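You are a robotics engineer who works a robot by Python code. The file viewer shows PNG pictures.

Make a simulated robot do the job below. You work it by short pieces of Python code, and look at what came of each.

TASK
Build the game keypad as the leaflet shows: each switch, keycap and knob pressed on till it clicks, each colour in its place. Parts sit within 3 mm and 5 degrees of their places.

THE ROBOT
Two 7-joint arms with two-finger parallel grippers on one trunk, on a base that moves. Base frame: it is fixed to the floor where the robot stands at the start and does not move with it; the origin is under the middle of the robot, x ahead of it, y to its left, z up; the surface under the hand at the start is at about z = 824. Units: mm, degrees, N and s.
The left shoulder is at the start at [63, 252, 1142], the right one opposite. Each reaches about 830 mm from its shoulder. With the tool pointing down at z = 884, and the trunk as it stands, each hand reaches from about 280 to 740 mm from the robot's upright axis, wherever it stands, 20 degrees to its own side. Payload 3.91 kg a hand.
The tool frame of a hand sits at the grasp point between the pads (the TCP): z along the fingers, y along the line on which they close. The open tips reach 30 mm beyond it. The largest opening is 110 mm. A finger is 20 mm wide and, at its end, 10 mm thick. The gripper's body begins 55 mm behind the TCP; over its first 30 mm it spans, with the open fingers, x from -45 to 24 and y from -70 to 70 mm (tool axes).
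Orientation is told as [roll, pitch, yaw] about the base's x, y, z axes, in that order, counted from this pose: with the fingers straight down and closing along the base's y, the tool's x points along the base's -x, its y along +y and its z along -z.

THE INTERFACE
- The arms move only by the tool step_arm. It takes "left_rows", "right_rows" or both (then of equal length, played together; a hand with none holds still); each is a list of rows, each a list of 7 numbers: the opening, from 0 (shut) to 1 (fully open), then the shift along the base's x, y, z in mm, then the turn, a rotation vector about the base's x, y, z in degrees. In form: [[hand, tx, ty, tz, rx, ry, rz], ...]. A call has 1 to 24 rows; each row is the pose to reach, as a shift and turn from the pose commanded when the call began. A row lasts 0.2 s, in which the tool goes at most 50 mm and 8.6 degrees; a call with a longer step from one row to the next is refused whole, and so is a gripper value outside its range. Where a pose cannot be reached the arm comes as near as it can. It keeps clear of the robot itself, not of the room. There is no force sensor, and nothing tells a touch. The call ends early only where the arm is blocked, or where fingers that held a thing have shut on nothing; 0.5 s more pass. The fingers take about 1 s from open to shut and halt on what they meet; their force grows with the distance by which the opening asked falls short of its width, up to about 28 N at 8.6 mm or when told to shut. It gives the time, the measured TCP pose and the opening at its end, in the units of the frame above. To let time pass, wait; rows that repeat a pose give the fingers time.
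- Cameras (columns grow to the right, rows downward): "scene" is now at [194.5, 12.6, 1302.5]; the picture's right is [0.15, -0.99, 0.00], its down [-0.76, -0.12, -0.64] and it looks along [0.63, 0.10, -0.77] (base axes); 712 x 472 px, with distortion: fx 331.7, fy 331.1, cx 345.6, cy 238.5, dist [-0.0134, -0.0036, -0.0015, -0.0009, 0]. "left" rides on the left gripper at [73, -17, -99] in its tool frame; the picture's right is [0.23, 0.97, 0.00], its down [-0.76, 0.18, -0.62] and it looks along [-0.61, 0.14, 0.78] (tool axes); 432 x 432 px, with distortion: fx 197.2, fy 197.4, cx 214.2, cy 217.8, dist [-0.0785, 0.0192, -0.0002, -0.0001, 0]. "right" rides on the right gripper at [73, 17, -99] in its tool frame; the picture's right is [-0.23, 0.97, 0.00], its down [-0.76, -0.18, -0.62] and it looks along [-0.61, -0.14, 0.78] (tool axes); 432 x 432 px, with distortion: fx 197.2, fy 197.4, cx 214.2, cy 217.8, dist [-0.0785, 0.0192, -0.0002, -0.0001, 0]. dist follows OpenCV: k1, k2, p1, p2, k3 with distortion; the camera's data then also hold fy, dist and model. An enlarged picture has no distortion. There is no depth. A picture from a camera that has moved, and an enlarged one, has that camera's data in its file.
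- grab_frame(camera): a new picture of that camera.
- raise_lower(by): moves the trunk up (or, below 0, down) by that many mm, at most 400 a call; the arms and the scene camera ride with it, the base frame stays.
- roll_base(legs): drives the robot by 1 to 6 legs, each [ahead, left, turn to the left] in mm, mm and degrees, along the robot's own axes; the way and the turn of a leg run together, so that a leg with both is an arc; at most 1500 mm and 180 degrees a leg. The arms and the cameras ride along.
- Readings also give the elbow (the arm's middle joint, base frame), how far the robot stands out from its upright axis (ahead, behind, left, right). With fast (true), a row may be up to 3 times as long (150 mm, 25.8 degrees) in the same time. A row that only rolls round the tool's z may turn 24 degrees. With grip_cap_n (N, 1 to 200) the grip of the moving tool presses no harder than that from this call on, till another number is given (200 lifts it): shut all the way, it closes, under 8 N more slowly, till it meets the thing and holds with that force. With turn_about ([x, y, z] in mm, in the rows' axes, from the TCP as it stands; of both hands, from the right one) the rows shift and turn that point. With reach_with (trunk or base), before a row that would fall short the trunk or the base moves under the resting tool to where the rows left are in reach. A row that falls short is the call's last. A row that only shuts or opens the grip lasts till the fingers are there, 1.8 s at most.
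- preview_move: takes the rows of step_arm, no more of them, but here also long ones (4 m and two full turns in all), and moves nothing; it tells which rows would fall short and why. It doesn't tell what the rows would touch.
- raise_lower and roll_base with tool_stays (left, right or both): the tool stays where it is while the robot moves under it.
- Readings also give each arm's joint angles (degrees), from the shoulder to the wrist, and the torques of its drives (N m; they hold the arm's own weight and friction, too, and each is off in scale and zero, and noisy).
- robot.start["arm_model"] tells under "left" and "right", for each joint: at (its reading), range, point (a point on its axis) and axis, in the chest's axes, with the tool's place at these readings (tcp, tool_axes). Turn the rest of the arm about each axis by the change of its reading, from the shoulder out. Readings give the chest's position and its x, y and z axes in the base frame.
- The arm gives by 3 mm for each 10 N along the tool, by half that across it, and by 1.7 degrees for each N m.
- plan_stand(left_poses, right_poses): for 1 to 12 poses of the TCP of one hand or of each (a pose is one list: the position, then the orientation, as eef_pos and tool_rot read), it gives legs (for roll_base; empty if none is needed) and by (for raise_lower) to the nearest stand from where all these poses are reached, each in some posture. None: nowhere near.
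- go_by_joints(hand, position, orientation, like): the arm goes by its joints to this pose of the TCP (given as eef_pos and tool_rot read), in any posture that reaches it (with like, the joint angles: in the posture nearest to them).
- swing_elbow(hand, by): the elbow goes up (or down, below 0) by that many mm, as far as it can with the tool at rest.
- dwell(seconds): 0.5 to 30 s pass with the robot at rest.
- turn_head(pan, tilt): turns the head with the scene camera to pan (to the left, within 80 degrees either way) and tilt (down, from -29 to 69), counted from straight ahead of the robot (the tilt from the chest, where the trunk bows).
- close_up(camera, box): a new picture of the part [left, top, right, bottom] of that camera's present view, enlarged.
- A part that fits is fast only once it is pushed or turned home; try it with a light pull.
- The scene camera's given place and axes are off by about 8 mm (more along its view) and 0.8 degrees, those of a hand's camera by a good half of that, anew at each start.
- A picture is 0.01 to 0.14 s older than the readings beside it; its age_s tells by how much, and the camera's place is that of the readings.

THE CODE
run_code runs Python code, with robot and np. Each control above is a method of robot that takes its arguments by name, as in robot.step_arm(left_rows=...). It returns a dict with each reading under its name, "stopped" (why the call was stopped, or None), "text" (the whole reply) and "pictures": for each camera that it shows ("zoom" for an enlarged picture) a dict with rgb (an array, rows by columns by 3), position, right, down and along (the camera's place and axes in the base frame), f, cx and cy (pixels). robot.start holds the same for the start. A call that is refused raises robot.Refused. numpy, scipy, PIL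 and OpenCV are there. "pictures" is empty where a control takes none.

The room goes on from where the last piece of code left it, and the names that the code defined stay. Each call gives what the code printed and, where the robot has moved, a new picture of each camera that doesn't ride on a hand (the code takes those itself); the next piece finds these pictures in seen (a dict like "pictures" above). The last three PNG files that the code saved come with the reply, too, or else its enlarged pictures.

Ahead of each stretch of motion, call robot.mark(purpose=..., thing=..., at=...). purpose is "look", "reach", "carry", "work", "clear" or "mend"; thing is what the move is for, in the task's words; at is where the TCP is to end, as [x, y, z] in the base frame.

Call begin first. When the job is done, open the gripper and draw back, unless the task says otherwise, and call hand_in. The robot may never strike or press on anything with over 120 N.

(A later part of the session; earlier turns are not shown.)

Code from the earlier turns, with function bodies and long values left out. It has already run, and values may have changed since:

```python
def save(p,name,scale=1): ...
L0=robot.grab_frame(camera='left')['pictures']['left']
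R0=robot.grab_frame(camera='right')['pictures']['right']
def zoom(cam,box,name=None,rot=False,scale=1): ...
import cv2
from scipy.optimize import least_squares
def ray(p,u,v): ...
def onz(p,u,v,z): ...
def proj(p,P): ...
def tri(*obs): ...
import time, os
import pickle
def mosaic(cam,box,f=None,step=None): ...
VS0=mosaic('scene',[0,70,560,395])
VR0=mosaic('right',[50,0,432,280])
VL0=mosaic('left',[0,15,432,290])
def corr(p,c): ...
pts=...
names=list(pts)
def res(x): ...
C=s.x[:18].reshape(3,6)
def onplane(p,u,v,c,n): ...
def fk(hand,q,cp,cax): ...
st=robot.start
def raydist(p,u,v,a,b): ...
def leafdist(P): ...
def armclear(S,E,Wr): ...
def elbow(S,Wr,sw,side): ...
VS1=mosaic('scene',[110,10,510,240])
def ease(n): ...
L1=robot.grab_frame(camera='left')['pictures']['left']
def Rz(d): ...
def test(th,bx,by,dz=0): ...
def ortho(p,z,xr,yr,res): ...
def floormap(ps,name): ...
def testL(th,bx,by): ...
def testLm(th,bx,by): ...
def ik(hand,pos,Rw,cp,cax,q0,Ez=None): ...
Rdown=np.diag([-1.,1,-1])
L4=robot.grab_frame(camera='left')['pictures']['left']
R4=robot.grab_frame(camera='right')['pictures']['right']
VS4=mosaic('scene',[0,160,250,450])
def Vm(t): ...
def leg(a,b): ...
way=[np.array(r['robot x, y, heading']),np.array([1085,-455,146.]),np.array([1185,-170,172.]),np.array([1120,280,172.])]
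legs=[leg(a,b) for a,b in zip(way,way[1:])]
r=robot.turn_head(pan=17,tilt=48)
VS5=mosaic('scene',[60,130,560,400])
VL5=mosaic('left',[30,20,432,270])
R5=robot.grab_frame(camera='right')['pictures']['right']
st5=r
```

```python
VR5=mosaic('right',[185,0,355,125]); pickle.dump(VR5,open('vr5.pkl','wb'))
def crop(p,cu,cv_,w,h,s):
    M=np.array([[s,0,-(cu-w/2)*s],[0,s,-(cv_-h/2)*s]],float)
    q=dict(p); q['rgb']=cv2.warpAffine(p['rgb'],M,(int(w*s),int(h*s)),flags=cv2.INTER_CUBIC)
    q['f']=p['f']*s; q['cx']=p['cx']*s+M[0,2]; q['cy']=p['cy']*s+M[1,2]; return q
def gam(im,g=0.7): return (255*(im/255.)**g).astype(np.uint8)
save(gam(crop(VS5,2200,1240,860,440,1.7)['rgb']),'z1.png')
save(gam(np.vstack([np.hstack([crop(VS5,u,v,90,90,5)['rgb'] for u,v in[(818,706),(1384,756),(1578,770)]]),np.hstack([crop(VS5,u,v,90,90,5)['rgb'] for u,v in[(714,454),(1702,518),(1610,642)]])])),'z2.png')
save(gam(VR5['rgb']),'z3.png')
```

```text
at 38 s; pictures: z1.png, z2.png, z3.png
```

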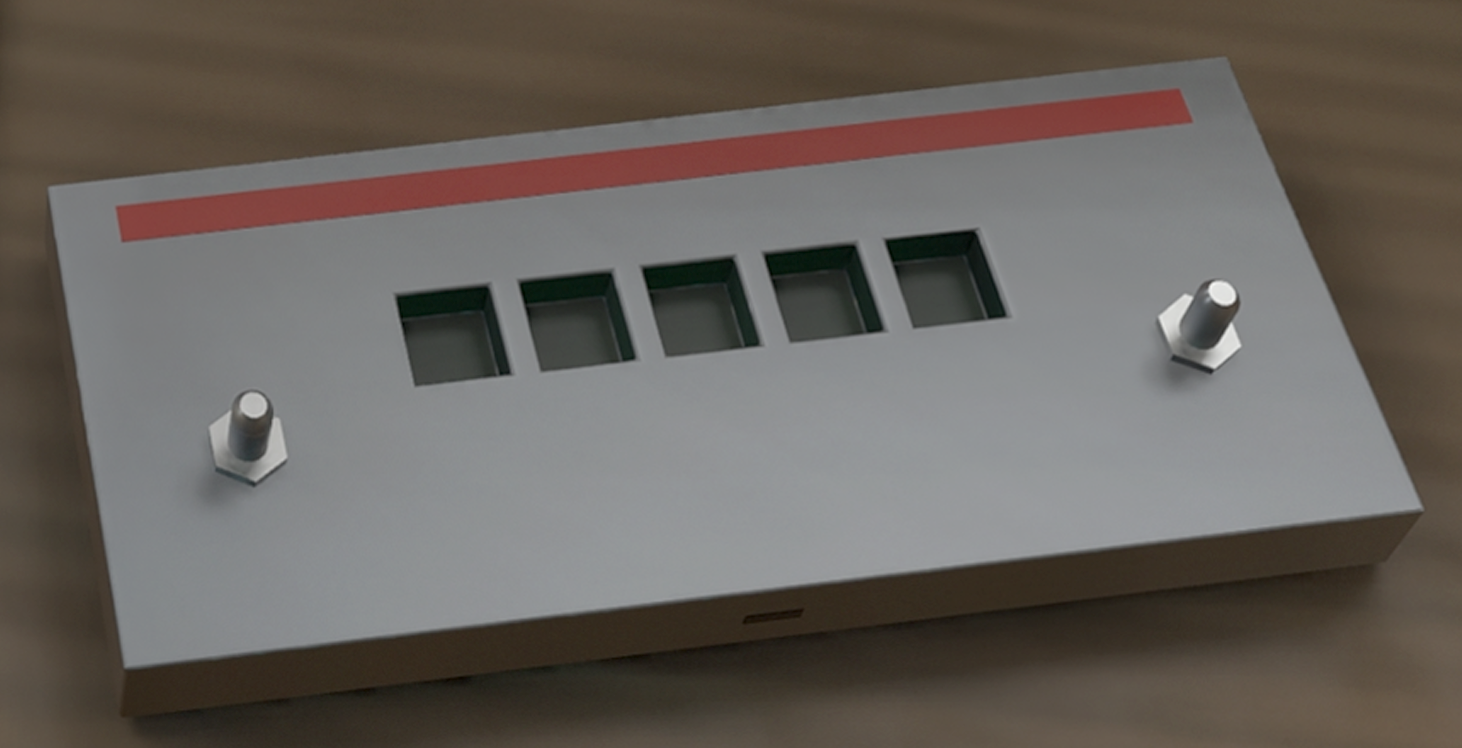

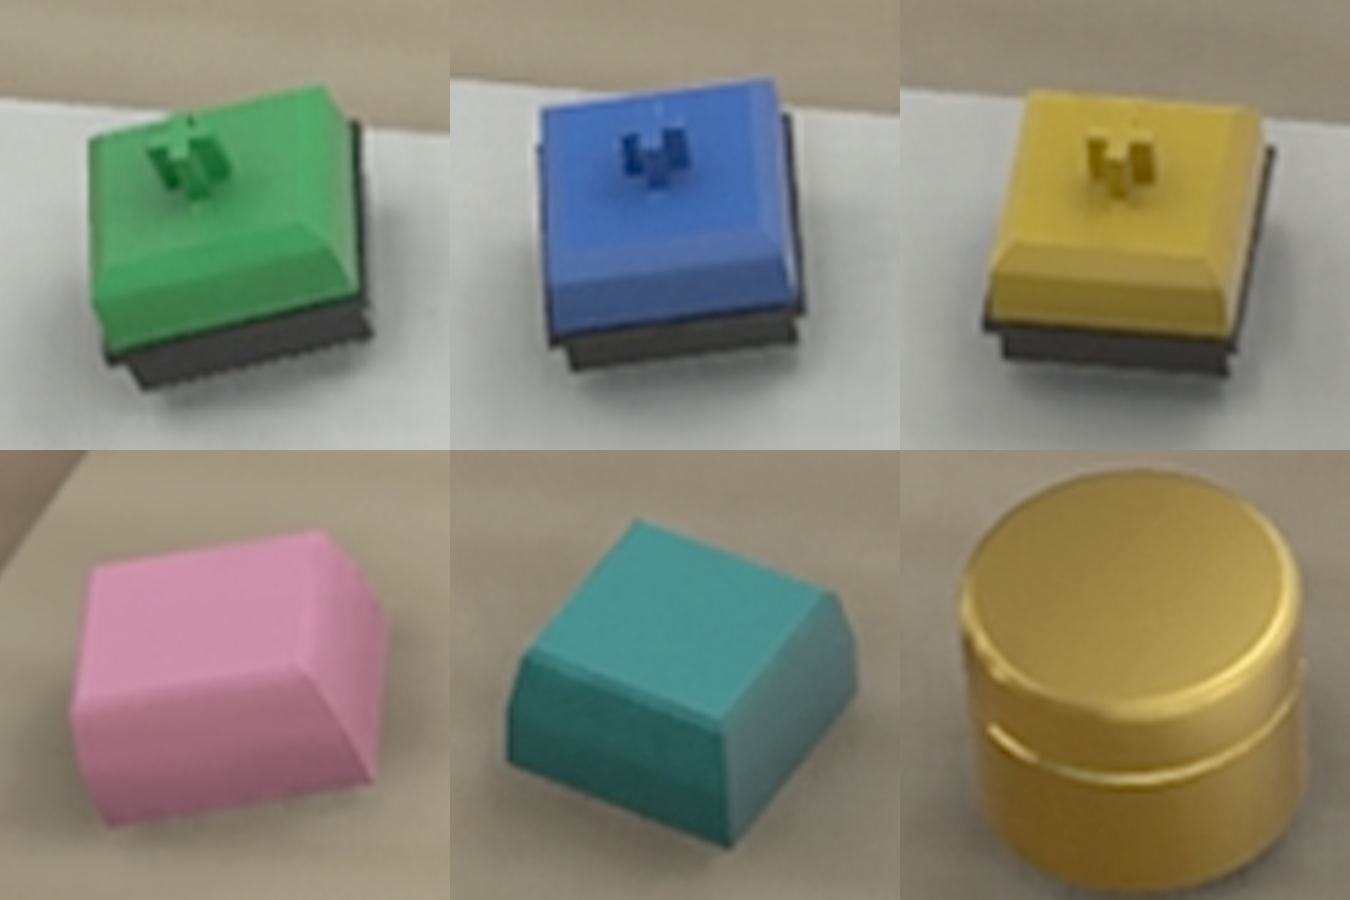

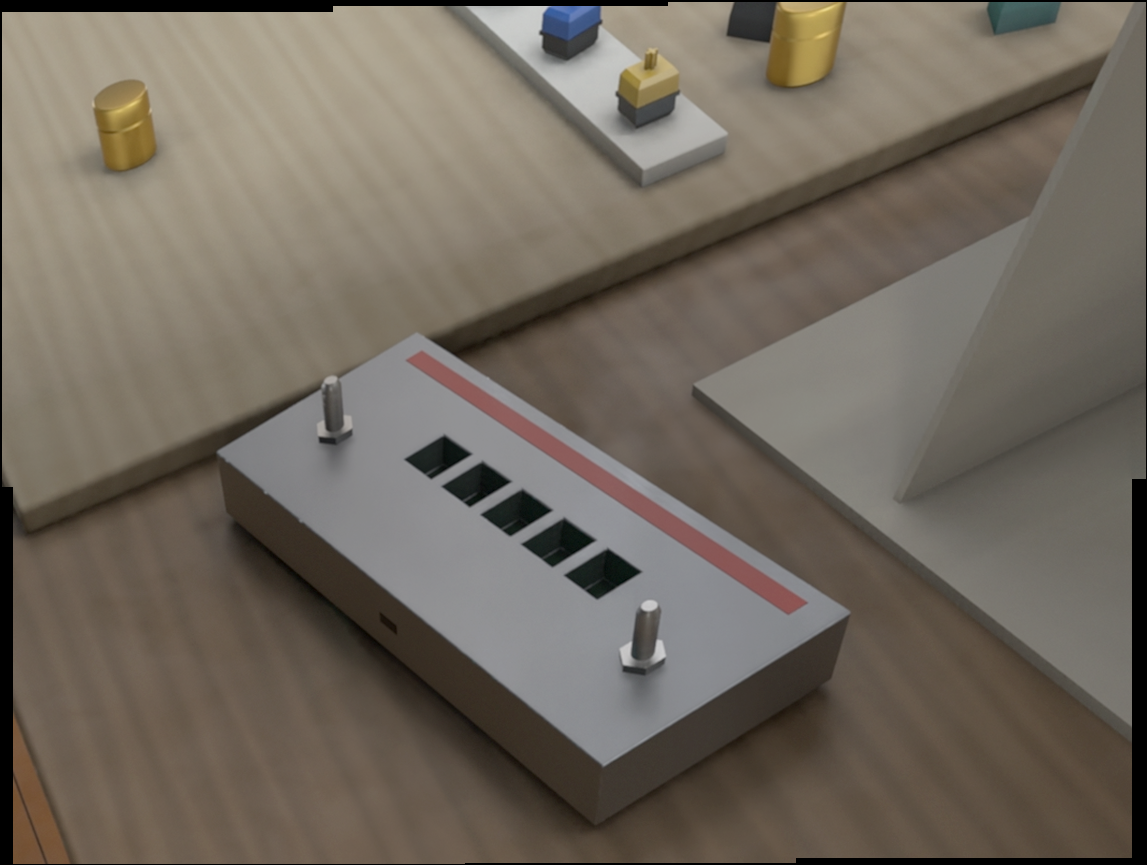

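```python
lib=r'''
import numpy as np, cv2
from scipy.spatial.transform import Rotation as Rot
from scipy.ndimage import map_coordinates, gaussian_filter1d
PAR={}; PRI={}; OBJ={}; VIEWS={}
def setp(n,v,s,m=None):
    PAR[n]=np.array(v,float); PRI[n]=(np.array(v if m is None else m,float),np.ones(len(PAR[n]))*np.array(s,float))
def rvm(v): return cv2.Rodrigues(np.radians(np.asarray(v,float)))[0]
def levels(kind,s):
    # returns levels (cx,cy,hx,hy,z) and prims (type, level indices, solid, ring indices to use)
    if kind=='sw':
        L=[(0,0,s[0],s[0],-s[1]),(0,0,s[0],s[0],0),(0,0,s[2],s[2],0),(0,0,s[2],s[2],s[3]),(0,0,s[4],s[4],s[3]),(0,0,s[4],s[4],s[5]),(0,0,s[6],s[6],s[7]),
           (0,0,s[8],s[9],s[7]),(0,0,s[8],s[9],s[10]),(0,0,s[9],s[8],s[7]),(0,0,s[9],s[8],s[10])]
        Pm=[('sq',[0,1],1),('sq',[2,3],1),('sq',[4,5,6],1),('sq',[7,8],1),('sq',[9,10],1)]
    elif kind=='cap':
        L=[(0,0,s[0],s[0],0),(0,0,s[1],s[1],s[2]),(0,0,s[3],s[3],s[4]),(0,0,s[5],s[5],s[6])]; Pm=[('sq',[0,1,2,3],1)]
    elif kind=='knob':
        L=[(0,0,s[0],s[0],0),(0,0,s[1],s[1],s[2]),(0,0,s[3],s[3],s[4])]; Pm=[('cy',[0,1,2],1)]
    elif kind=='pad':
        L=[(0,0,s[0],s[1],-s[2]),(0,0,s[0],s[1],0),(s[3],0,s[4],s[5],0.1)]+[(s[6],s[7]*(2-i),s[8],s[8],-s[15]) for i in range(5)]
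        Pm=[('sq',[0,1],1)]+[('sq',[i],0) for i in range(2,8)]
        for sg in (1,-1):
            n=len(L); L+=[(s[9],sg*s[10],s[11],s[11],3.5),(s[9],sg*s[10],s[11],s[11],s[12]-s[14]),(s[9],sg*s[10],s[13],s[13],s[12])]; Pm.append(('sh',[n,n+1,n+2],1))
    elif kind in('strip','board'):
        L=[(0,0,s[0],s[1],-s[2]),(0,0,s[0],s[1],0)]; Pm=[('sq',[0,1],1)]
    return np.array(L,float),Pm
def camRT(v,P=PAR):
    p=v['pic']; R=v['R0']; c=P['m_'+v['cam']]; j=P['j_'+v['name']]
    pos=p['position']+R@c[:3]; R=R@rvm(c[3:]); Rj=rvm(j[3:]); piv=v['piv']
    return Rj@R, piv+Rj@(pos-piv)+j[:3]
def toolRT(v,P=PAR):
    j=P['j_'+v['name']]; return rvm(j[3:])@v['Rt'], v['piv']+j[:3]
def objRT(o,v=None,P=PAR):
    q=P['p_'+o]; R=rvm([q[4],q[5],0])@rvm([0,0,q[3]]); t=q[:3].copy(); par=OBJ[o].get('par')
    if OBJ[o].get('on'):
        t[2]+=P['p_'+OBJ[o]['on']][2]+(P['s_sw'][1] if OBJ[o]['kind']=='sw' else 0)
    if par=='tool': R0,t0=toolRT(VIEWS[v['tool']],P)
    elif par: R0,t0=objRT(par,v,P)
    else: return R,t
    return R0@R,t0+R0@t
def deps(o,v):
    d=['m_'+v['cam'],'j_'+v['name'],'p_'+o,'s_'+OBJ[o]['kind']]; par=OBJ[o].get('par')
    if OBJ[o].get('on'): d.append('p_'+OBJ[o]['on'])
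    if par=='tool': d.append('j_'+v['tool'])
    elif par: d.append('p_'+par)
    return list(dict.fromkeys(d))
def vproj(v,X,P=PAR):
    R,t=camRT(v,P); c=(np.atleast_2d(X)-t)@R; p=v['pic']
    return c[:,:2]/c[:,2:3]*p['f']+[p['cx'],p['cy']]
def vcam(v):
    R,t=camRT(v); q=dict(v['pic']); q['position']=t; q['right'],q['down'],q['along']=R.T; return q
def solids(o):
    L,Pm=levels(OBJ[o]['kind'],PAR['s_'+OBJ[o]['kind']]); out=[]
    for ty,ix,so in Pm:
        if not so: continue
        A=[[0,0,-1.],[0,0,1.]]; b=[-L[ix[0],4],L[ix[-1],4]]
        for a in (np.arange(4)*np.pi/2 if ty=='sq' else np.arange(48)*np.pi/24):
            d=np.array([np.cos(a),np.sin(a)])
            for i,k in zip(ix,ix[1:]):
                h0,h1=[L[m,:2]@d+(abs(d)@L[m,2:4] if ty=='sq' else L[m,2]*0.997) for m in (i,k)]
                sl=(h1-h0)/(L[k,4]-L[i,4]); n=np.array([d[0],d[1],-sl]); nn=np.linalg.norm(n); A.append(n/nn); b.append((h0-sl*L[i,4])/nn)
        out.append((np.array(A),np.array(b)))
    return out
def boxsolid(lo,hi): return np.vstack([np.eye(3),-np.eye(3)]),np.r_[hi,-np.array(lo,float)]
def hit(A,b,X,c,eps=0.02,t0=0.,t1=1.):
    num=(b-eps)[None]-X@A.T; den=(c-X)@A.T
    with np.errstate(all='ignore'): t=num/den
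    lo=np.where(den<-1e-12,t,-1e9).max(1); hi=np.where(den>1e-12,t,1e9).min(1)
    return np.maximum(lo,t0)<np.minimum(hi,t1)
def handsolids(w,own):
    S=[boxsolid([-10.8,w/2-0.3,-56],[10.8,w/2+11,30.3]),boxsolid([-10.8,-w/2-11,-56],[10.8,-w/2+0.3,30.3]),
       boxsolid([-13,w/2+2,-56],[13,w/2+17,5]),boxsolid([-13,-w/2-17,-56],[13,-w/2-2,5]),boxsolid([-45,-75,-90],[24,75,-53])]
    if not own: S+=[boxsolid([-45,-60,-240],[100,60,-70])]
    return S
def samples(o,v,px=7):
    L,Pm=levels(OBJ[o]['kind'],PAR['s_'+OBJ[o]['kind']]); R,t=objRT(o,v); Rc,tc=camRT(v); c=R.T@(tc-t)
    if (t-tc)@Rc[:,2]<20: return None
    mm=max(np.linalg.norm(c)/v['pic']['f']*px,0.5); S=[]; kind=OBJ[o]['kind']
    for ty,ix,so in Pm:
        if ty=='sq':
            cs=np.array([(1,1),(-1,1),(-1,-1),(1,-1)],float)
            for i in ix:
                if kind in('pad','strip','board') and i==0: continue
                for a,b in zip(cs,np.roll(cs,-1,0)):
                    ln=np.linalg.norm((a-b)*L[i,2:4]); n=int(min(ln/mm,20))
                    for s in (np.arange(n)+1)/(n+1): S.append([i,i,0,*(a+(b-a)*s),*((b-a)/2),0])
            for i,k in zip(ix,ix[1:]):
                n=int(min((L[k,4]-L[i,4])/mm,8))
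                for a in cs:
                    d=np.r_[a*(L[k,2:4]-L[i,2:4]),L[k,4]-L[i,4]]
                    for s in (np.arange(n)+1)/(n+1): S.append([i,k,s,*a,*(d/np.linalg.norm(d))])
        else:
            for i in (ix if ty=='cy' else ix[-1:]):
                n=int(np.clip(6.28*L[i,2]/mm,8,48))
                for a in np.arange(n)*2*np.pi/n: S.append([i,i,0,np.cos(a),np.sin(a),-np.sin(a),np.cos(a),0])
            i,k=ix[:2]; d=c[:2]-L[i,:2]; a0=np.arctan2(d[1],d[0]); da=np.arccos(np.clip(L[i,2]/np.linalg.norm(d),0,1)); n=int(min((L[k,4]-L[i,4])/mm,10))
            for a in (a0+da,a0-da):
                for s in (np.arange(n)+1)/(n+1): S.append([i,k,s,np.cos(a),np.sin(a),0,0,1])
    S=np.array(S); Xl=spts(L,S); X=Xl@R.T+t; ok=np.ones(len(S),bool)
    if kind in('cap','knob','sw'):   # outline only, and the colour/black line of a switch
        inside=np.zeros(len(S),bool)
        for A,b in solids(o): inside|=hit(A,b,Xl,c,t0=-1)
        keep=~inside
        if kind=='sw':
            A,b=solids(o)[2]; keep|=(S[:,0]>=4)&(S[:,0]<=6)&(~hit(A,b,Xl,c,t0=-1)); keep|=(S[:,0]==4)&(S[:,1]==4)
        ok&=keep
    for o2 in v['objs']+v.get('occ',[]):
        R2,t2=objRT(o2,v)
        for A,b in solids(o2): ok&=~hit(A,b,(X-t2)@R2,R2.T@(tc-t2),eps=(0.8 if OBJ[o2]['kind']=='pad' else 0.02) if o2==o else (1.0 if OBJ[o2]['kind'] in('pad','strip','board') else -0.4))
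    for (Rh,th,w,own) in v.get('hands',[]):
        for A,b in handsolids(w,own): ok&=~hit(A,b,(X-th)@Rh,Rh.T@(tc-th),eps=-0.3 if own else -1.5)
    if o==v.get('only_from',(None,))[0]: ok&=S[:,0]>=v['only_from'][1]
    ok&=(X-tc)@Rc[:,2]>20
    return S[ok] if ok.any() else None
def spts(L,S):
    l=L[S[:,0].astype(int)]*(1-S[:,2:3])+L[S[:,1].astype(int)]*S[:,2:3]
    return np.c_[l[:,:2]+l[:,2:4]*S[:,3:5],l[:,4]]
def wpts(o,v,S,P=PAR):
    L,_=levels(OBJ[o]['kind'],P['s_'+OBJ[o]['kind']]); R,t=objRT(o,v,P); return spts(L,S)@R.T+t
def measure(o,v,w):
    S=samples(o,v)
    if S is None: return None
    X=wpts(o,v,S); R,_=objRT(o,v); uv=vproj(v,X); T=vproj(v,X+0.1*S[:,5:8]@R.T)-uv; T/=np.linalg.norm(T,axis=1)[:,None]+1e-12; N=np.c_[-T[:,1],T[:,0]]
    im=v['pic']['rgb']; H,W=im.shape[:2]; m=w+8
    ok=(uv[:,0]>m)&(uv[:,0]<W-m-1)&(uv[:,1]>m)&(uv[:,1]<H-m-1)
    S,uv,T,N=S[ok],uv[ok],T[ok],N[ok]
    if 'valid' in v['pic'] and len(S):
        ok=np.ones(len(S),bool)
        for dx in(-m,m):
            for dy in(-m,m): ok&=v['pic']['valid'][(uv[:,1]+dy).astype(int),(uv[:,0]+dx).astype(int)]
        S,uv,T,N=S[ok],uv[ok],T[ok],N[ok]
    if len(S)==0: return None
    s=np.arange(-w-3,w+3.01,0.25); a=np.arange(-2,2.1,1)
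    G=uv[:,None,None]+s[None,:,None,None]*N[:,None,None]+a[None,None,:,None]*T[:,None,None]
    pr=np.stack([map_coordinates(im[...,k],[G[...,1],G[...,0]],order=1,output=np.float32).mean(2) for k in range(3)],-1)
    g=np.linalg.norm(gaussian_filter1d(pr,3.2,axis=1,order=1,mode='nearest'),axis=2)*4
    pk=np.zeros_like(g); pk[:,1:-1]=np.where((g[:,1:-1]>=g[:,:-2])&(g[:,1:-1]>g[:,2:]),g[:,1:-1],0)
    sc=pk*np.exp(-0.5*(s/(0.6*w))**2)*(abs(s)<=w); i=np.clip(sc.argmax(1),1,len(s)-2); n=np.arange(len(S))
    g0,g1,g2=g[n,i-1],g[n,i],g[n,i+1]; off=s[i]+0.25*np.clip(0.5*(g0-g2)/(g0-2*g1+g2-1e-9),-1,1)
    ok=(sc.max(1)>0)&(g1>2.5)
    if not ok.any(): return None
    return dict(S=S[ok],N=N[ok],uv=(uv+N*off[:,None])[ok],sig=(0.5+2.5/g1)[ok])
def bres(o,v,m,P): return ((vproj(v,wpts(o,v,m['S'],P),P)-m['uv'])*m['N']).sum(1)
EXTRA=[]
def fit(vn,free,ws=(6,4,3,2),objs=None,its=3,verbose=True,extra=True):
    free=[n for n in dict.fromkeys(free)]; off={}; k=0
    for n in free: off[n]=k; k+=len(PAR[n])
    for w in ws:
        B=[(o,VIEWS[n],measure(o,VIEWS[n],w)) for n in vn for o in VIEWS[n]['objs'] if (objs is None or o in objs) and any(d in off for d in deps(o,VIEWS[n]))]
        B=[b for b in B if b[2] is not None]
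        Js=None
        for it in range(its):
            Hs=np.zeros((k,k)); gs=np.zeros(k); newJ=[]
            for bi,(o,v,m) in enumerate(B):
                r=bres(o,v,m,PAR)
                if Js is None:
                    idx=[];J=[]
                    for d in deps(o,v):
                        if d not in off: continue
                        for i in range(len(PAR[d])):
                            if PRI[d][1][i]<2e-3: continue
                            PAR[d][i]+=1e-3; J.append((bres(o,v,m,PAR)-r)/1e-3); PAR[d][i]-=1e-3; idx.append(off[d]+i)
                    newJ.append((idx,np.array(J)))
                idx,J=(Js or newJ)[bi]
                if not idx: continue
                wt=1/m['sig']**2/(1+(r/(max(0.6,w*0.3)*(2 if it==0 else 1)))**2)
                Hs[np.ix_(idx,idx)]+=(J*wt)@J.T; gs[idx]+=(J*wt)@r
            for ds,fn in (EXTRA if extra else []):
                if not any(d in off for d in ds): continue
                r=fn(); idx=[];J=[]
                for d in ds:
                    if d in off:
                        for i in range(len(PAR[d])): PAR[d][i]+=1e-3; J.append((fn()-r)/1e-3); PAR[d][i]-=1e-3; idx.append(off[d]+i)
                J=np.array(J); Hs[np.ix_(idx,idx)]+=J@J.T; gs[idx]+=J@r
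            for n in free:
                i=np.arange(off[n],off[n]+len(PAR[n])); Hs[i,i]+=1/PRI[n][1]**2; gs[i]+=(PAR[n]-PRI[n][0])/PRI[n][1]**2
            dx=-np.linalg.solve(Hs,gs); Js=Js or newJ
            for n in free: PAR[n]+=dx[off[n]:off[n]+len(PAR[n])]
    sd=np.sqrt(np.diag(np.linalg.inv(Hs)))
    if verbose:
        for n in vn:
            rr=[(o,bres(o,v,m,PAR)) for o,v,m in B if v['name']==n]
            if rr: print(n,'n',sum(len(r) for o,r in rr),'med %.2f'%np.median(abs(np.concatenate([r for o,r in rr]))),'jit',PAR['j_'+n].round(2))
    return {n:sd[off[n]:off[n]+len(PAR[n])] for n in free}
def overlay(vn,X,half,size=480,g=0.7,draw=True):
    v=VIEWS[vn]; c=vproj(v,X)[0]; R,t=camRT(v); h=half*v['pic']['f']/((np.array(X)-t)@R[:,2]); s=size/(2*h)
    M=np.array([[s,0,size/2-c[0]*s],[0,s,size/2-c[1]*s]])
    im=(255*(cv2.warpAffine(v['pic']['rgb'],M,(size,size),flags=cv2.INTER_CUBIC)/255.)**g).astype(np.uint8)
    for o in (v['objs'] if draw else []):
        S=samples(o,v,px=3)
        if S is None: continue
        for p in (vproj(v,wpts(o,v,S))-c)*s+size/2:
            if 0<p[0]<size and 0<p[1]<size: cv2.circle(im,(int(p[0]*16),int(p[1]*16)),20,(0,255,255),-1,cv2.LINE_AA,4)
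    cv2.putText(im,vn,(4,16),0,0.5,(255,255,0)); return im
'''
open('lib.py','w').write(lib); exec(lib)
def orth(p):
    U,_,Vt=np.linalg.svd(np.stack([p['right'],p['down'],p['along']],1)); return U@Vt
# nominal camera in tool frame, from the start pictures
CT={}
for h,p in (('left',L0),('right',R0)):
    Rt=Rot.from_euler('xyz',st[h+'_tool_rot'],degrees=True).as_matrix()@Rdown
    print(h,Rt.T@(p['position']-st[h+'_eef_pos']),(Rt.T@orth(p)).round(4).tolist())
for p,s_ in ((L1,{'left_tool_rot':[0.1,-0.3,-50.0],'left_eef_pos':[345.8,414.3,1118.3]}),(VL5,st5)):
    Rt=Rot.from_euler('xyz',s_['left_tool_rot'],degrees=True).as_matrix()@Rdown
    print(Rt.T@(p['position']-s_['left_eef_pos']),(Rt.T@orth(p)).round(4).tolist())
print(st5['left_eef_pos'],st5['left_tool_rot'])
```

```text
left [ 74.1 -16.5 -98.5] [[0.227, -0.7613, -0.6073], [0.9739, 0.1763, 0.1429], [-0.0017, -0.6239, 0.7815]]
right [ 73.83  17.2  -98.33] [[-0.2275, -0.7613, -0.6072], [0.9738, -0.1782, -0.1414], [-0.0005, -0.6234, 0.7819]]
[ 73.58 -17.67 -99.52] [[0.2255, -0.762, -0.607], [0.9742, 0.177, 0.1398], [0.001, -0.6229, 0.7823]]
[ 71.82 -17.85 -99.28] [[0.2273, -0.761, -0.6077], [0.9738, 0.178, 0.1412], [0.0007, -0.6239, 0.7815]]
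[717.8, -90.9, 1118.3] [0.1, 0.2, 122.5]
at 38 s; pictures: none, as the robot has not moved
```

```python
def so3(M): U,_,Vt=np.linalg.svd(M); return U@Vt
RCT={'left':so3(np.array([[0.2270,-0.7613,-0.6073],[0.9739,0.1774,0.1415],[0,-0.6236,0.7818]])),'right':so3(np.array([[-0.2270,-0.7613,-0.6073],[0.9739,-0.1774,-0.1415],[0,-0.6236,0.7818]]))}
TCT={'left':np.array([73.3,-17.1,-99.]),'right':np.array([73.3,17.1,-99.])}
def toolfrom(p,h):
    Rt=orth(p)@RCT[h].T; return Rt,p['position']-Rt@TCT[h]
def addview(name,pic,objs,w=None,sj=None,hands=(),**kw):
    cam=pic['cam']; v=dict(name=name,pic=pic,cam=cam,R0=orth(pic),objs=list(objs),hands=list(hands),**kw)
    if cam=='scene': v['piv']=pic['position']
    else:
        v['Rt'],v['piv']=toolfrom(pic,cam); v['hands'].append((v['Rt'],v['piv'],w,True)); v['w']=w
    VIEWS[name]=v; setp('j_'+name,np.zeros(6),sj or [.5,.5,.5,.06,.06,.06]); return v
SW=['red','yellow','blue','green','purple']; CAPS=['orange','white','pink','teal','black']; KN=['knob1','knob2']
ALL=SW+CAPS+KN+['pad','strip','board']
addview('S0',VS0,ALL); addview('S1',VS1,ALL); addview('S4',VS4,ALL); addview('S5',VS5,ALL)
addview('R0',VR0,ALL,110); addview('R5',VR5,ALL,110); addview('L0',VL0,[o for o in ALL if o not in('pad','board')],110); addview('L5',VL5,ALL,110)
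setp('m_scene',C[0],[6,6,9,.6,.6,.6],np.zeros(6)); setp('m_right',C[1],[3,3,4,.4,.4,.4],np.zeros(6)); setp('m_left',C[2],[3,3,4,.4,.4,.4],np.zeros(6))
obs=[]
for n in names:
    if n[0]=='l': continue
    for vn,o in zip(('S0','R0','L0'),pts[n]):
        if o: obs.append((n,vn,(np.array(o)+.5)/.4))
for n,o in dict(bFR=(358,185),bFL=(908,223),sFL=(841,378),sBL=(835,414.5),sFR=(380,340),sBR=(359,376),ys=(788,378),bs=(690,370),ps=(593,363),rs=(499,354),gs=(404,346),kFR=(899,565),kBR=(922,707),h5=(1018,608),h2=(1127,596),stand=(994,479),kFL=(1246,527),kBL=(1303,660),orange=(724,277),teal=(852,254),black=(753,310),white=(466,258),pink=(355,222),knob1=(806,313),knob2=(486,586),shR=(959,629),shL=(1244,596)).items(): obs.append((n,'S5',(np.array(o)+.5)/.5))
for n,o in dict(bFR=(921,496),sFL=(472,662),sBL=(450,648),sFR=(717,456),sBR=(693,432),gs=(677,479),rs=(617,529),ps=(566,572),bs=(521,612),kFR=(337,629),knob2=(424,451),pink=(865,485)).items(): obs.append((n,'L5',(np.array(o)+.5)/.45))
for n,o in dict(kFR=(417,333),kBR=(218,454),kFL=(850,613),kBL=(605,766),h5=(438,457),h2=(558,542),stand=(693,384),sFL=(728,133),sBL=(645,171),ys=(653,50),knob2=(120,95),shR=(331,379),shL=(649,606)).items(): obs.append((n,'R5',np.array(o,float)))
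for n,o in dict(kFR=(693,276),kBR=(822,232),kFL=(634,108),kBL=(749,76),h5=(726,203),stand=(579,266),sFL=(434,395),sBL=(495,383),sFR=(278,1006),sBR=(372,982),gs=(320,898),ys=(440,410),knob2=(759,552),bFL=(122,428)).items(): obs.append((n,'S4',(np.array(o)+.5)/.6))
pn=list(dict.fromkeys(o[0] for o in obs)); fr=['m_scene','m_right','m_left']+['j_'+v for v in VIEWS]
Xi=np.array([tri(*[(vcam(VIEWS[vn]),*uv) for m,vn,uv in obs if m==n])[0] for n in pn])
def res2(x):
    for i,n in enumerate(fr): PAR[n]=x[6*i:6*i+6].copy()
    X=x[6*len(fr):].reshape(-1,3); r=[]
    for vn in VIEWS:
        oo=[o for o in obs if o[1]==vn]
        if oo: r+=list(((vproj(VIEWS[vn],X[[pn.index(o[0]) for o in oo]])-np.array([o[2] for o in oo]))/1.5).ravel())
    for n in fr: r+=list((PAR[n]-PRI[n][0])/PRI[n][1])
    return np.array(r)
s=least_squares(res2,np.r_[np.concatenate([PAR[n] for n in fr]),Xi.ravel()]); res2(s.x); print(2*s.cost,len(s.fun)-len(s.x))
for n in fr: print(n,PAR[n])
XP=dict(zip(pn,s.x[6*len(fr):].reshape(-1,3)))
for n in pn: print(n,XP[n])
```

```text
296.85518367817605 160
m_scene [-7.68 -0.7  -6.75  0.43 -0.19 -0.03]
m_right [ 1.08  2.19  5.83 -0.18  0.53  0.29]
m_left [-1.67  0.97  1.68 -0.18  0.27 -0.06]
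j_S0 [-1.24  0.41  0.51  0.07  0.06  0.05]
j_S1 [ 0. -0. -0.  0.  0. -0.]
j_S4 [-0.26  1.07 -0.36  0.03  0.01 -0.02]
j_S5 [-0.39  1.   -0.02  0.09  0.04 -0.03]
j_R0 [ 0.05 -0.37 -0.12 -0.    0.04  0.01]
j_R5 [-0.36  0.15 -0.01  0.04 -0.01 -0.02]
j_L0 [ 1.74 -0.55  0.32 -0.05 -0.12  0.06]
j_L5 [ 0.47 -1.71 -0.31 -0.13 -0.02 -0.06]
bFR [ 406.36 -209.53  831.45]
bBR [ 823.7  -184.92  830.46]
bFL [380.62 208.01 830.71]
sFL [537.3  188.33 835.9 ]
sBL [566.44 190.25 835.98]
sFR [ 555.25 -111.19  836.93]
sBR [ 584.31 -109.71  835.57]
ys [553.47 159.23 851.09]
bs [556.77  98.23 849.3 ]
ps [561.42  38.34 849.3 ]
rs [564.21 -20.7  849.59]
gs [567.2  -81.42 850.14]
kFR [662.26 242.53 841.53]
kBR [734.88 264.36 841.27]
h5 [676.85 306.44 841.91]
h2 [660.32 361.3  841.57]
stand [588.95 288.83 825.29]
orange [466.25  93.92 840.95]
teal [430.33 175.7  839.65]
black [493.45 121.27 840.81]
white [477.11 -85.79 840.43]
pink [ 455.34 -180.36  840.04]
knob1 [497.44 157.6  848.88]
knob2 [713.64  36.43 848.55]
kFL [609.04 425.14 842.04]
kBL [680.97 446.38 841.66]
shR [699.9  277.3  855.87]
shL [659.17 416.   855.97]
at 38 s; pictures: none, as the robot has not moved
```

```python
for n in ('S0','S1','S4','R0','L0'): PRI['j_'+n]=(np.zeros(6),np.array([3,3,.7,.08,.08,.3]))
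s=least_squares(res2,s.x); res2(s.x); print(2*s.cost)
for n in fr: print(n,PAR[n])
XP=dict(zip(pn,s.x[6*len(fr):].reshape(-1,3)))
T_=1e-3
def ang(a,b): d=b-a; return np.degrees(np.arctan2(d[1],d[0]))
kc=np.mean([XP[k] for k in('kFR','kBR','kFL','kBL')],0); ky=ang(XP['kFR']+XP['kBR'],XP['kFL']+XP['kBL'])-90
OBJ['pad']=dict(kind='pad'); setp('p_pad',[*kc,ky,0,0],[9,9,9,5,T_,T_])
for k in('kFR','kBL','h5','h2','shR','shL'): print(k,Rz(-ky)@(XP[k]-kc))
c5=crop(vcam(VIEWS['S5']),2200,1240,860,440,1.7)
for uv in[(117,207),(122,241),(1180,90),(1193,122),(394,294),(415,386),(513,375)]: print(Rz(-ky)@(onz(c5,*uv,kc[2])-kc))
v5=vcam(VIEWS['S5']); v0=vcam(VIEWS['S0'])
def yawof(p,a,b,z): return ang(onz(p,*a,z),onz(p,*b,z))%90
print('green',yawof(crop(v5,818,706,90,90,5),(108,347),(357,290),843),'blue',yawof(crop(v5,1384,756,90,90,5),(105,332),(346,300),843),'pink',yawof(crop(v5,714,454,90,90,5),(106,377),(373,330),831),'teal',yawof(crop(v5,1702,518,90,90,5),(58,312),(282,398),831))
```

```text
214.22283286020044
m_scene [-5.14 -2.16 -8.46  0.41 -0.23 -0.02]
m_right [ 1.26  2.71  3.51 -0.16  0.45  0.32]
m_left [ 0.66 -0.57 -1.68 -0.24  0.11  0.14]
j_S0 [-2.79  2.83  0.54  0.01 -0.02  0.05]
j_S1 [ 0.  0. -0. -0. -0. -0.]
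j_S4 [-2.73  1.99 -0.42 -0.02 -0.03 -0.06]
j_S5 [-0.07  0.13 -0.03 -0.02 -0.01  0.  ]
j_R0 [ 1.18 -0.99  0.04  0.03  0.05  0.1 ]
j_R5 [-0.04  0.02 -0.07  0.03 -0.01  0.  ]
j_L0 [ 6.17 -1.91  0.18 -0.01 -0.04  0.19]
j_L5 [ 0.05 -0.21 -0.08 -0.02  0.   -0.01]
kFR [-37.91 -95.35   0.08]
kBL [37.56 95.15 -0.14]
h5 [ -5.89 -38.07   0.41]
h2 [-6.2  19.35  0.08]
shR [  8.03 -72.47  14.51]
shL [ 8.06 72.2  14.33]
[-33.48 -85.23   0.  ]
[-27.67 -85.37   0.  ]
[-33.38  85.54   0.  ]
[-27.61  85.47   0.  ]
[-13.91 -45.75   0.  ]
[  1.09 -45.78   0.  ]
[  1.14 -30.89   0.  ]
green 27.770737164972076 blue 19.306875216230722 pink 25.29904858360365 teal 70.8237477881287
at 38 s; pictures: none, as the robot has not moved
```

```python
setp('s_pad',[95.2,37.8,19,-30.5,2.9,85.4,-6.2,19.05,7.4,8.05,72.3,3,14.4,1.8,1.5,0],[2,2,3,1,1,2,1,.3,.5,1,1,.4,1,.4,T_,.3])
setp('s_sw',[6.95,5,7.8,0.8,7.3,3.8,6.2,6.0,2.0,0.62,9.6],[.3,.6,.3,.3,.3,.6,.5,.6,.2,.1,.6])
setp('s_cap',[9,8.9,3.5,7.8,8.5,7.2,9.2],[.4,.4,.7,.5,.7,.5,.7]); setp('s_knob',[11,10.7,16,9.8,17.3],[.6,.6,1,.6,1])
bz=np.mean([XP[k][2] for k in('bFR','bBR','bFL')]); by_=ang(XP['bFR'],XP['bBR']); bc=(XP['bBR']+XP['bFL'])/2
OBJ['board']=dict(kind='board'); setp('p_board',[bc[0],bc[1],bz,by_,0,0],[9,9,9,3,T_,T_]); setp('s_board',[209,209,6],[4,4,T_])
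sc=np.mean([XP[k] for k in('sFL','sBL','sFR','sBR')],0); OBJ['strip']=dict(kind='strip'); setp('p_strip',[*sc,by_,0,0],[9,9,9,3,T_,T_]); setp('s_strip',[14.7,150,4],[2,2,T_])
for n,yw in zip(SW,[5,5,19,28,8]):
    OBJ[n]=dict(kind='sw',on='strip'); setp('p_'+n,[*XP[n[0]+'s'][:2],0,yw,0,0],[9,9,T_,20,T_,T_])
for n,yw in zip(CAPS,[3,5,25,71,30]):
    OBJ[n]=dict(kind='cap',on='board'); setp('p_'+n,[*XP[n][:2],0,yw,0,0],[9,9,T_,20,T_,T_])
for n in KN:
    OBJ[n]=dict(kind='knob',on='board'); setp('p_'+n,[*XP[n][:2],0,0,0,0],[9,9,T_,T_,T_,T_])
for n in('S0','S1'): VIEWS[n]['hands'].append((np.eye(3),np.zeros(3),0,True))
t0=time.time()
poses=['p_'+o for o in ALL]; shapes=['s_'+k for k in('pad','sw','cap','knob','board','strip')]
sd=fit(list(VIEWS),fr+poses,ws=(7,5,4),verbose=False); print(time.time()-t0)
sd=fit(list(VIEWS),fr+poses+shapes,ws=(4,3,2,2)); print(time.time()-t0)
for n in fr[:3]+poses+shapes: print(n,PAR[n],sd[n].round(2))
save(np.vstack([np.hstack([overlay(vn,objRT(o)[1]+[0,0,3],16,360) for vn in('S5','S0','S4','L5')]) for o in('yellow','black','knob1')]),'z1.png')
save(np.hstack([overlay(vn,objRT('pad')[1],110,800) for vn in('S5','R5')]),'z2.png')
```

```text
6.208580017089844
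S0 n 828 med 0.21 jit [-2.23  1.42 -0.19 -0.03 -0.04  0.04]
S1 n 350 med 0.86 jit [-0.91  6.    0.09 -0.05 -0.03 -0.76]
S4 n 638 med 0.21 jit [-1.6  -0.67 -0.83  0.07 -0.01  0.  ]
S5 n 779 med 0.24 jit [-0.18  0.18  0.52 -0.02 -0.07  0.04]
R0 n 693 med 0.20 jit [ 3.43 -0.86 -0.17  0.03  0.07  0.11]
R5 n 282 med 0.26 jit [ 0.01  0.02  0.08  0.04 -0.01 -0.  ]
L0 n 258 med 0.17 jit [ 5.41 -2.74  0.51 -0.06  0.01  0.06]
L5 n 467 med 0.29 jit [ 0.03 -0.24 -0.31 -0.01  0.04  0.  ]
14.152523040771484
m_scene [-6.76 -3.29 -7.5   0.34 -0.13  0.03] [0.88 1.15 1.98 0.04 0.07 0.08]
m_right [-0.67  0.35  2.87 -0.22  0.53  0.48] [1.13 0.96 1.97 0.05 0.05 0.08]
m_left [ 1.47 -3.   -0.03 -0.41  0.18 -0.09] [0.98 1.2  1.86 0.05 0.07 0.08]
p_red [564.34 -21.82   0.     3.39   0.     0.  ] [0.75 0.85 0.   0.23 0.   0.  ]
p_yellow [553.68 158.21   0.     3.5    0.     0.  ] [0.7  0.68 0.   0.26 0.   0.  ]
p_blue [557.42  97.48   0.    19.11   0.     0.  ] [0.71 0.71 0.   0.22 0.   0.  ]
p_green [567.7  -82.64   0.    27.87   0.     0.  ] [0.79 0.94 0.   0.23 0.   0.  ]
p_purple [561.73  37.36   0.     3.44   0.     0.  ] [0.72 0.77 0.   0.23 0.   0.  ]
p_orange [467.29  92.91   0.     3.26   0.     0.  ] [0.79 0.75 0.   0.19 0.   0.  ]
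p_white [477.95 -87.07   0.     3.38   0.     0.  ] [0.86 0.97 0.   0.19 0.   0.  ]
p_pink [ 455.99 -181.68    0.     24.94    0.      0.  ] [0.95 1.14 0.   0.27 0.   0.  ]
p_teal [431.23 174.9    0.    70.34   0.     0.  ] [0.82 0.73 0.   0.21 0.   0.  ]
p_black [494.43 120.8    0.    30.21   0.     0.  ] [0.75 0.72 0.   0.17 0.   0.  ]
p_knob1 [497.94 156.67   0.     0.     0.     0.  ] [0.75 0.7  0.   0.   0.   0.  ]
p_knob2 [713.92  34.92   0.     0.     0.     0.  ] [0.74 0.78 0.   0.   0.   0.  ]
p_pad [672.93 343.47 844.62  16.38   0.     0.  ] [0.77 0.75 1.44 0.08 0.   0.  ]
p_strip [560.82  38.2  838.57   3.39   0.     0.  ] [0.72 0.77 1.43 0.08 0.   0.  ]
p_board [602.36  10.51 833.5    3.36   0.     0.  ] [0.72 0.8  1.43 0.08 0.   0.  ]
s_pad [ 94.43  38.23  19.   -30.69   3.1   85.21  -6.74  19.07   7.28   7.4   72.13   2.96  14.14   1.88   1.5    0.19] [0.33 0.16 3.   0.25 0.02 0.21 0.24 0.05 0.02 0.25 0.17 0.03 0.06 0.03 0.   0.03]
s_sw [6.15 5.15 7.89 0.89 7.25 4.89 6.69 5.7  2.   0.62 9.6 ] [0.03 0.08 0.02 0.08 0.02 0.09 0.1  0.15 0.2  0.1  0.6 ]
s_cap [ 8.94  9.01  4.37  8.08  9.86  7.51 10.52] [0.03 0.04 0.2  0.03 0.07 0.23 0.23]
s_knob [10.45 10.77 16.82 10.36 18.05] [0.03 0.04 0.14 0.06 0.1 ]
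s_board [209.84 209.65   6.  ] [0.5 0.5 0. ]
s_strip [ 14.94 150.13   4.  ] [0.04 0.36 0.  ]
at 38 s; pictures: z1.png, z2.png
```

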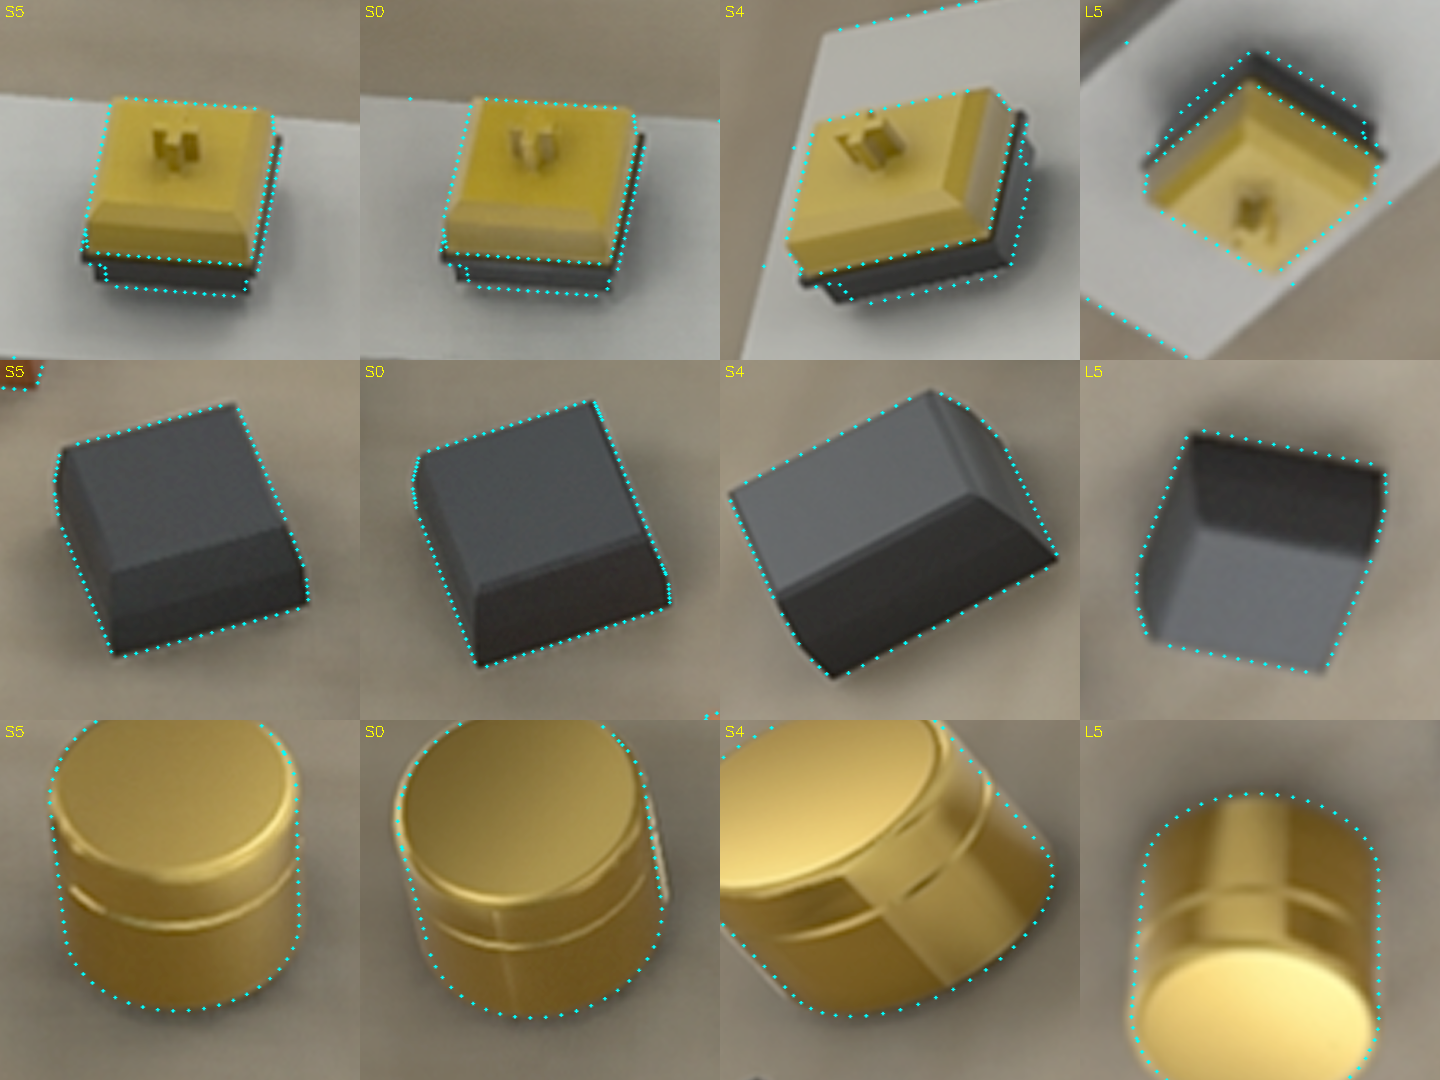

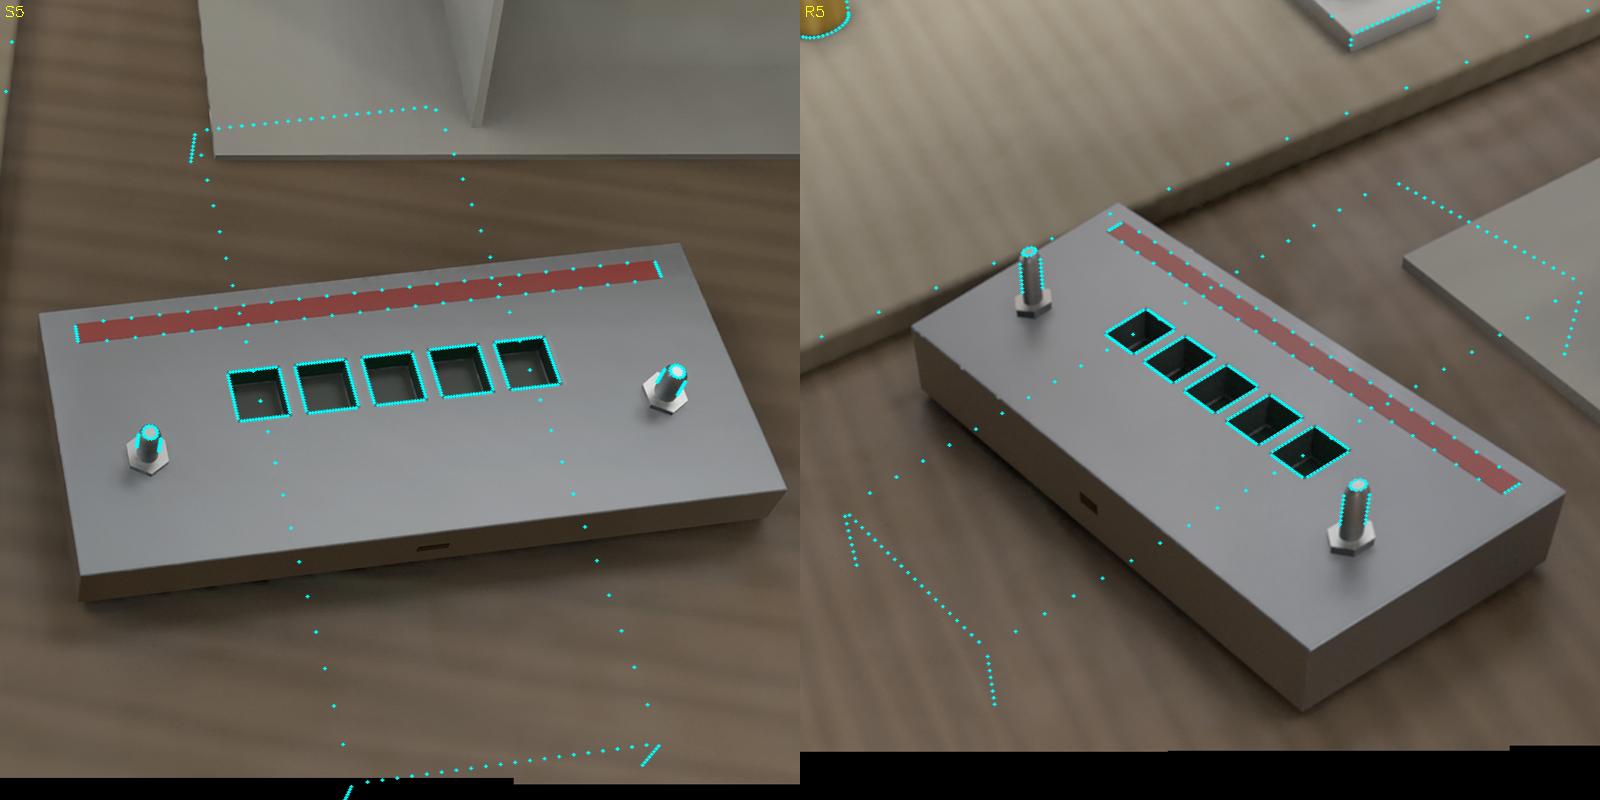

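```python
lib=lib.replace("L=[(0,0,s[0],s[0],-s[1]),(0,0,s[0],s[0],0),(0,0,s[2]","L=[(0,0,s[0],s[0],-s[11]),(0,0,s[0],s[0],0),(0,0,s[2]").replace("PAR={}; PRI={}; OBJ={}; VIEWS={}","").replace("EXTRA=[]","")
exec(lib)
setp('s_sw',[6.9,5,7.85,0.85,7.25,3.8,6.2,6.2,2.0,0.62,9.6,3.8],[.3,.6,.3,.3,.3,.3,.3,.6,.2,.1,.6,.5])
sp=PAR['s_pad'].copy(); sp[:2]=[37.8,95.2]; sp[[3,6,9]]+=0.5; PAR['p_pad'][:3]-=Rz(16.4)@[.5,0,0]; setp('s_pad',sp,[2,2,3,1,1,2,1,.3,.5,1,1,.4,1,.4,T_,.3])
setp('standA',[0,0,0],[8,8,.6]); EXTRA=[]
def link(n):
    def fn():
        a=PAR['standA']; pv=VIEWS[n]['piv']-[550,100,0]; d=Rz(a[2])@pv-pv+[a[0],a[1],0]; j=PAR['j_'+n]
        return np.array([(j[0]-d[0])/.5,(j[1]-d[1])/.5,(j[5]-a[2])/.06])
    EXTRA.append((['standA','j_'+n],fn))
for n in('S0','S1','R0','L0'): link(n); PRI['j_'+n]=(np.zeros(6),np.array([30,30,.5,.06,.06,3]))
PAR['j_S1']=PAR['j_S0'].copy(); fit(['S1'],['j_S1'],ws=(12,8,5,3))
sd=fit(list(VIEWS),fr+poses+shapes+['standA'],ws=(4,4,3,2,2))
for n in fr[:3]+poses+shapes+['standA']: print(n,PAR[n],sd[n].round(2))
save(np.vstack([np.hstack([overlay(vn,objRT(o)[1]+[0,0,3],16,360) for vn in('S5','S0','S4','R5')]) for o in('yellow',)]),'z1.png')
save(np.hstack([overlay(vn,objRT('pad')[1],110,800) for vn in('S5','R5')]),'z2.png')
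```

```text
S1 n 928 med 0.32 jit [-2.78  1.26 -0.07  0.01 -0.03  0.04]
S0 n 893 med 0.18 jit [ 7.07  3.87  0.   -0.   -0.02  0.03]
S1 n 911 med 0.17 jit [ 7.4   3.58 -0.61 -0.02 -0.02  0.03]
S4 n 727 med 0.22 jit [ 1.79  6.94 -0.34  0.05  0.03  0.  ]
S5 n 898 med 0.25 jit [-0.38  0.6   0.87  0.01 -0.05 -0.01]
R0 n 711 med 0.19 jit [ 7.84  3.72 -0.22  0.06  0.04  0.08]
R5 n 377 med 0.29 jit [ 0.26  0.04  0.21  0.04 -0.07  0.01]
L0 n 261 med 0.14 jit [ 8.1   2.74  0.47 -0.06 -0.    0.06]
L5 n 499 med 0.28 jit [-0.19 -0.92 -0.55 -0.03  0.06 -0.02]
m_scene [-6.69  0.45 -6.94  0.35 -0.18 -0.06] [0.63 0.54 1.29 0.03 0.05 0.06]
m_right [-2.38  0.21  5.16 -0.2   0.59  0.37] [0.83 0.75 1.08 0.04 0.05 0.07]
m_left [-4.35 -3.78  1.88 -0.44  0.24 -0.19] [0.81 0.79 1.08 0.05 0.06 0.06]
p_red [568.75 -18.94   0.     3.51   0.     0.  ] [0.75 0.72 0.   0.19 0.   0.  ]
p_yellow [557.88 159.92   0.     3.47   0.     0.  ] [0.72 0.69 0.   0.22 0.   0.  ]
p_blue [561.67  99.58   0.    19.15   0.     0.  ] [0.72 0.69 0.   0.18 0.   0.  ]
p_green [572.11 -79.36   0.    28.17   0.     0.  ] [0.77 0.75 0.   0.21 0.   0.  ]
p_purple [566.08  39.83   0.     3.52   0.     0.  ] [0.74 0.7  0.   0.17 0.   0.  ]
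p_orange [472.08  94.92   0.     3.39   0.     0.  ] [0.78 0.74 0.   0.16 0.   0.  ]
p_white [482.94 -83.87   0.     3.56   0.     0.  ] [0.83 0.8  0.   0.18 0.   0.  ]
p_pink [ 461.38 -177.96    0.     24.9     0.      0.  ] [0.89 0.87 0.   0.23 0.   0.  ]
p_teal [436.12 176.29   0.    70.4    0.     0.  ] [0.8  0.77 0.   0.18 0.   0.  ]
p_black [499.   122.67   0.    30.31   0.     0.  ] [0.76 0.72 0.   0.15 0.   0.  ]
p_knob1 [502.42 158.29   0.     0.     0.     0.  ] [0.75 0.72 0.   0.   0.   0.  ]
p_knob2 [717.27  37.64   0.     0.     0.     0.  ] [0.69 0.64 0.   0.   0.   0.  ]
p_pad [675.38 343.95 844.79  16.46   0.     0.  ] [0.7  0.69 0.91 0.06 0.   0.  ]
p_strip [565.12  40.71 838.91   3.48   0.     0.  ] [0.74 0.7  0.91 0.06 0.   0.  ]
p_board [606.36  13.3  833.88   3.47   0.     0.  ] [0.72 0.69 0.91 0.06 0.   0.  ]
s_pad [ 37.72  94.53  19.   -29.77   3.09  84.69  -5.97  18.96   7.19   8.15  71.72   2.94  14.17   1.87   1.5    0.1 ] [0.06 0.14 3.   0.05 0.02 0.14 0.02 0.03 0.01 0.04 0.11 0.03 0.05 0.03 0.   0.02]
s_sw [7.   5.51 7.85 0.57 7.23 4.34 6.89 5.03 2.   0.62 9.6  3.81] [0.02 0.11 0.02 0.11 0.02 0.12 0.07 0.14 0.2  0.1  0.6  0.11]
s_cap [ 8.87  8.97  4.35  8.02  9.85  7.54 10.42] [0.02 0.03 0.18 0.03 0.06 0.17 0.19]
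s_knob [10.38 10.65 16.49 10.28 17.96] [0.03 0.03 0.24 0.05 0.07]
s_board [208.49 208.33   6.  ] [0.31 0.31 0.  ]
s_strip [ 14.85 149.16   4.  ] [0.03 0.22 0.  ]
standA [7.59 3.57 0.02] [1.2  1.31 0.05]
at 38 s; pictures: z1.png, z2.png
```

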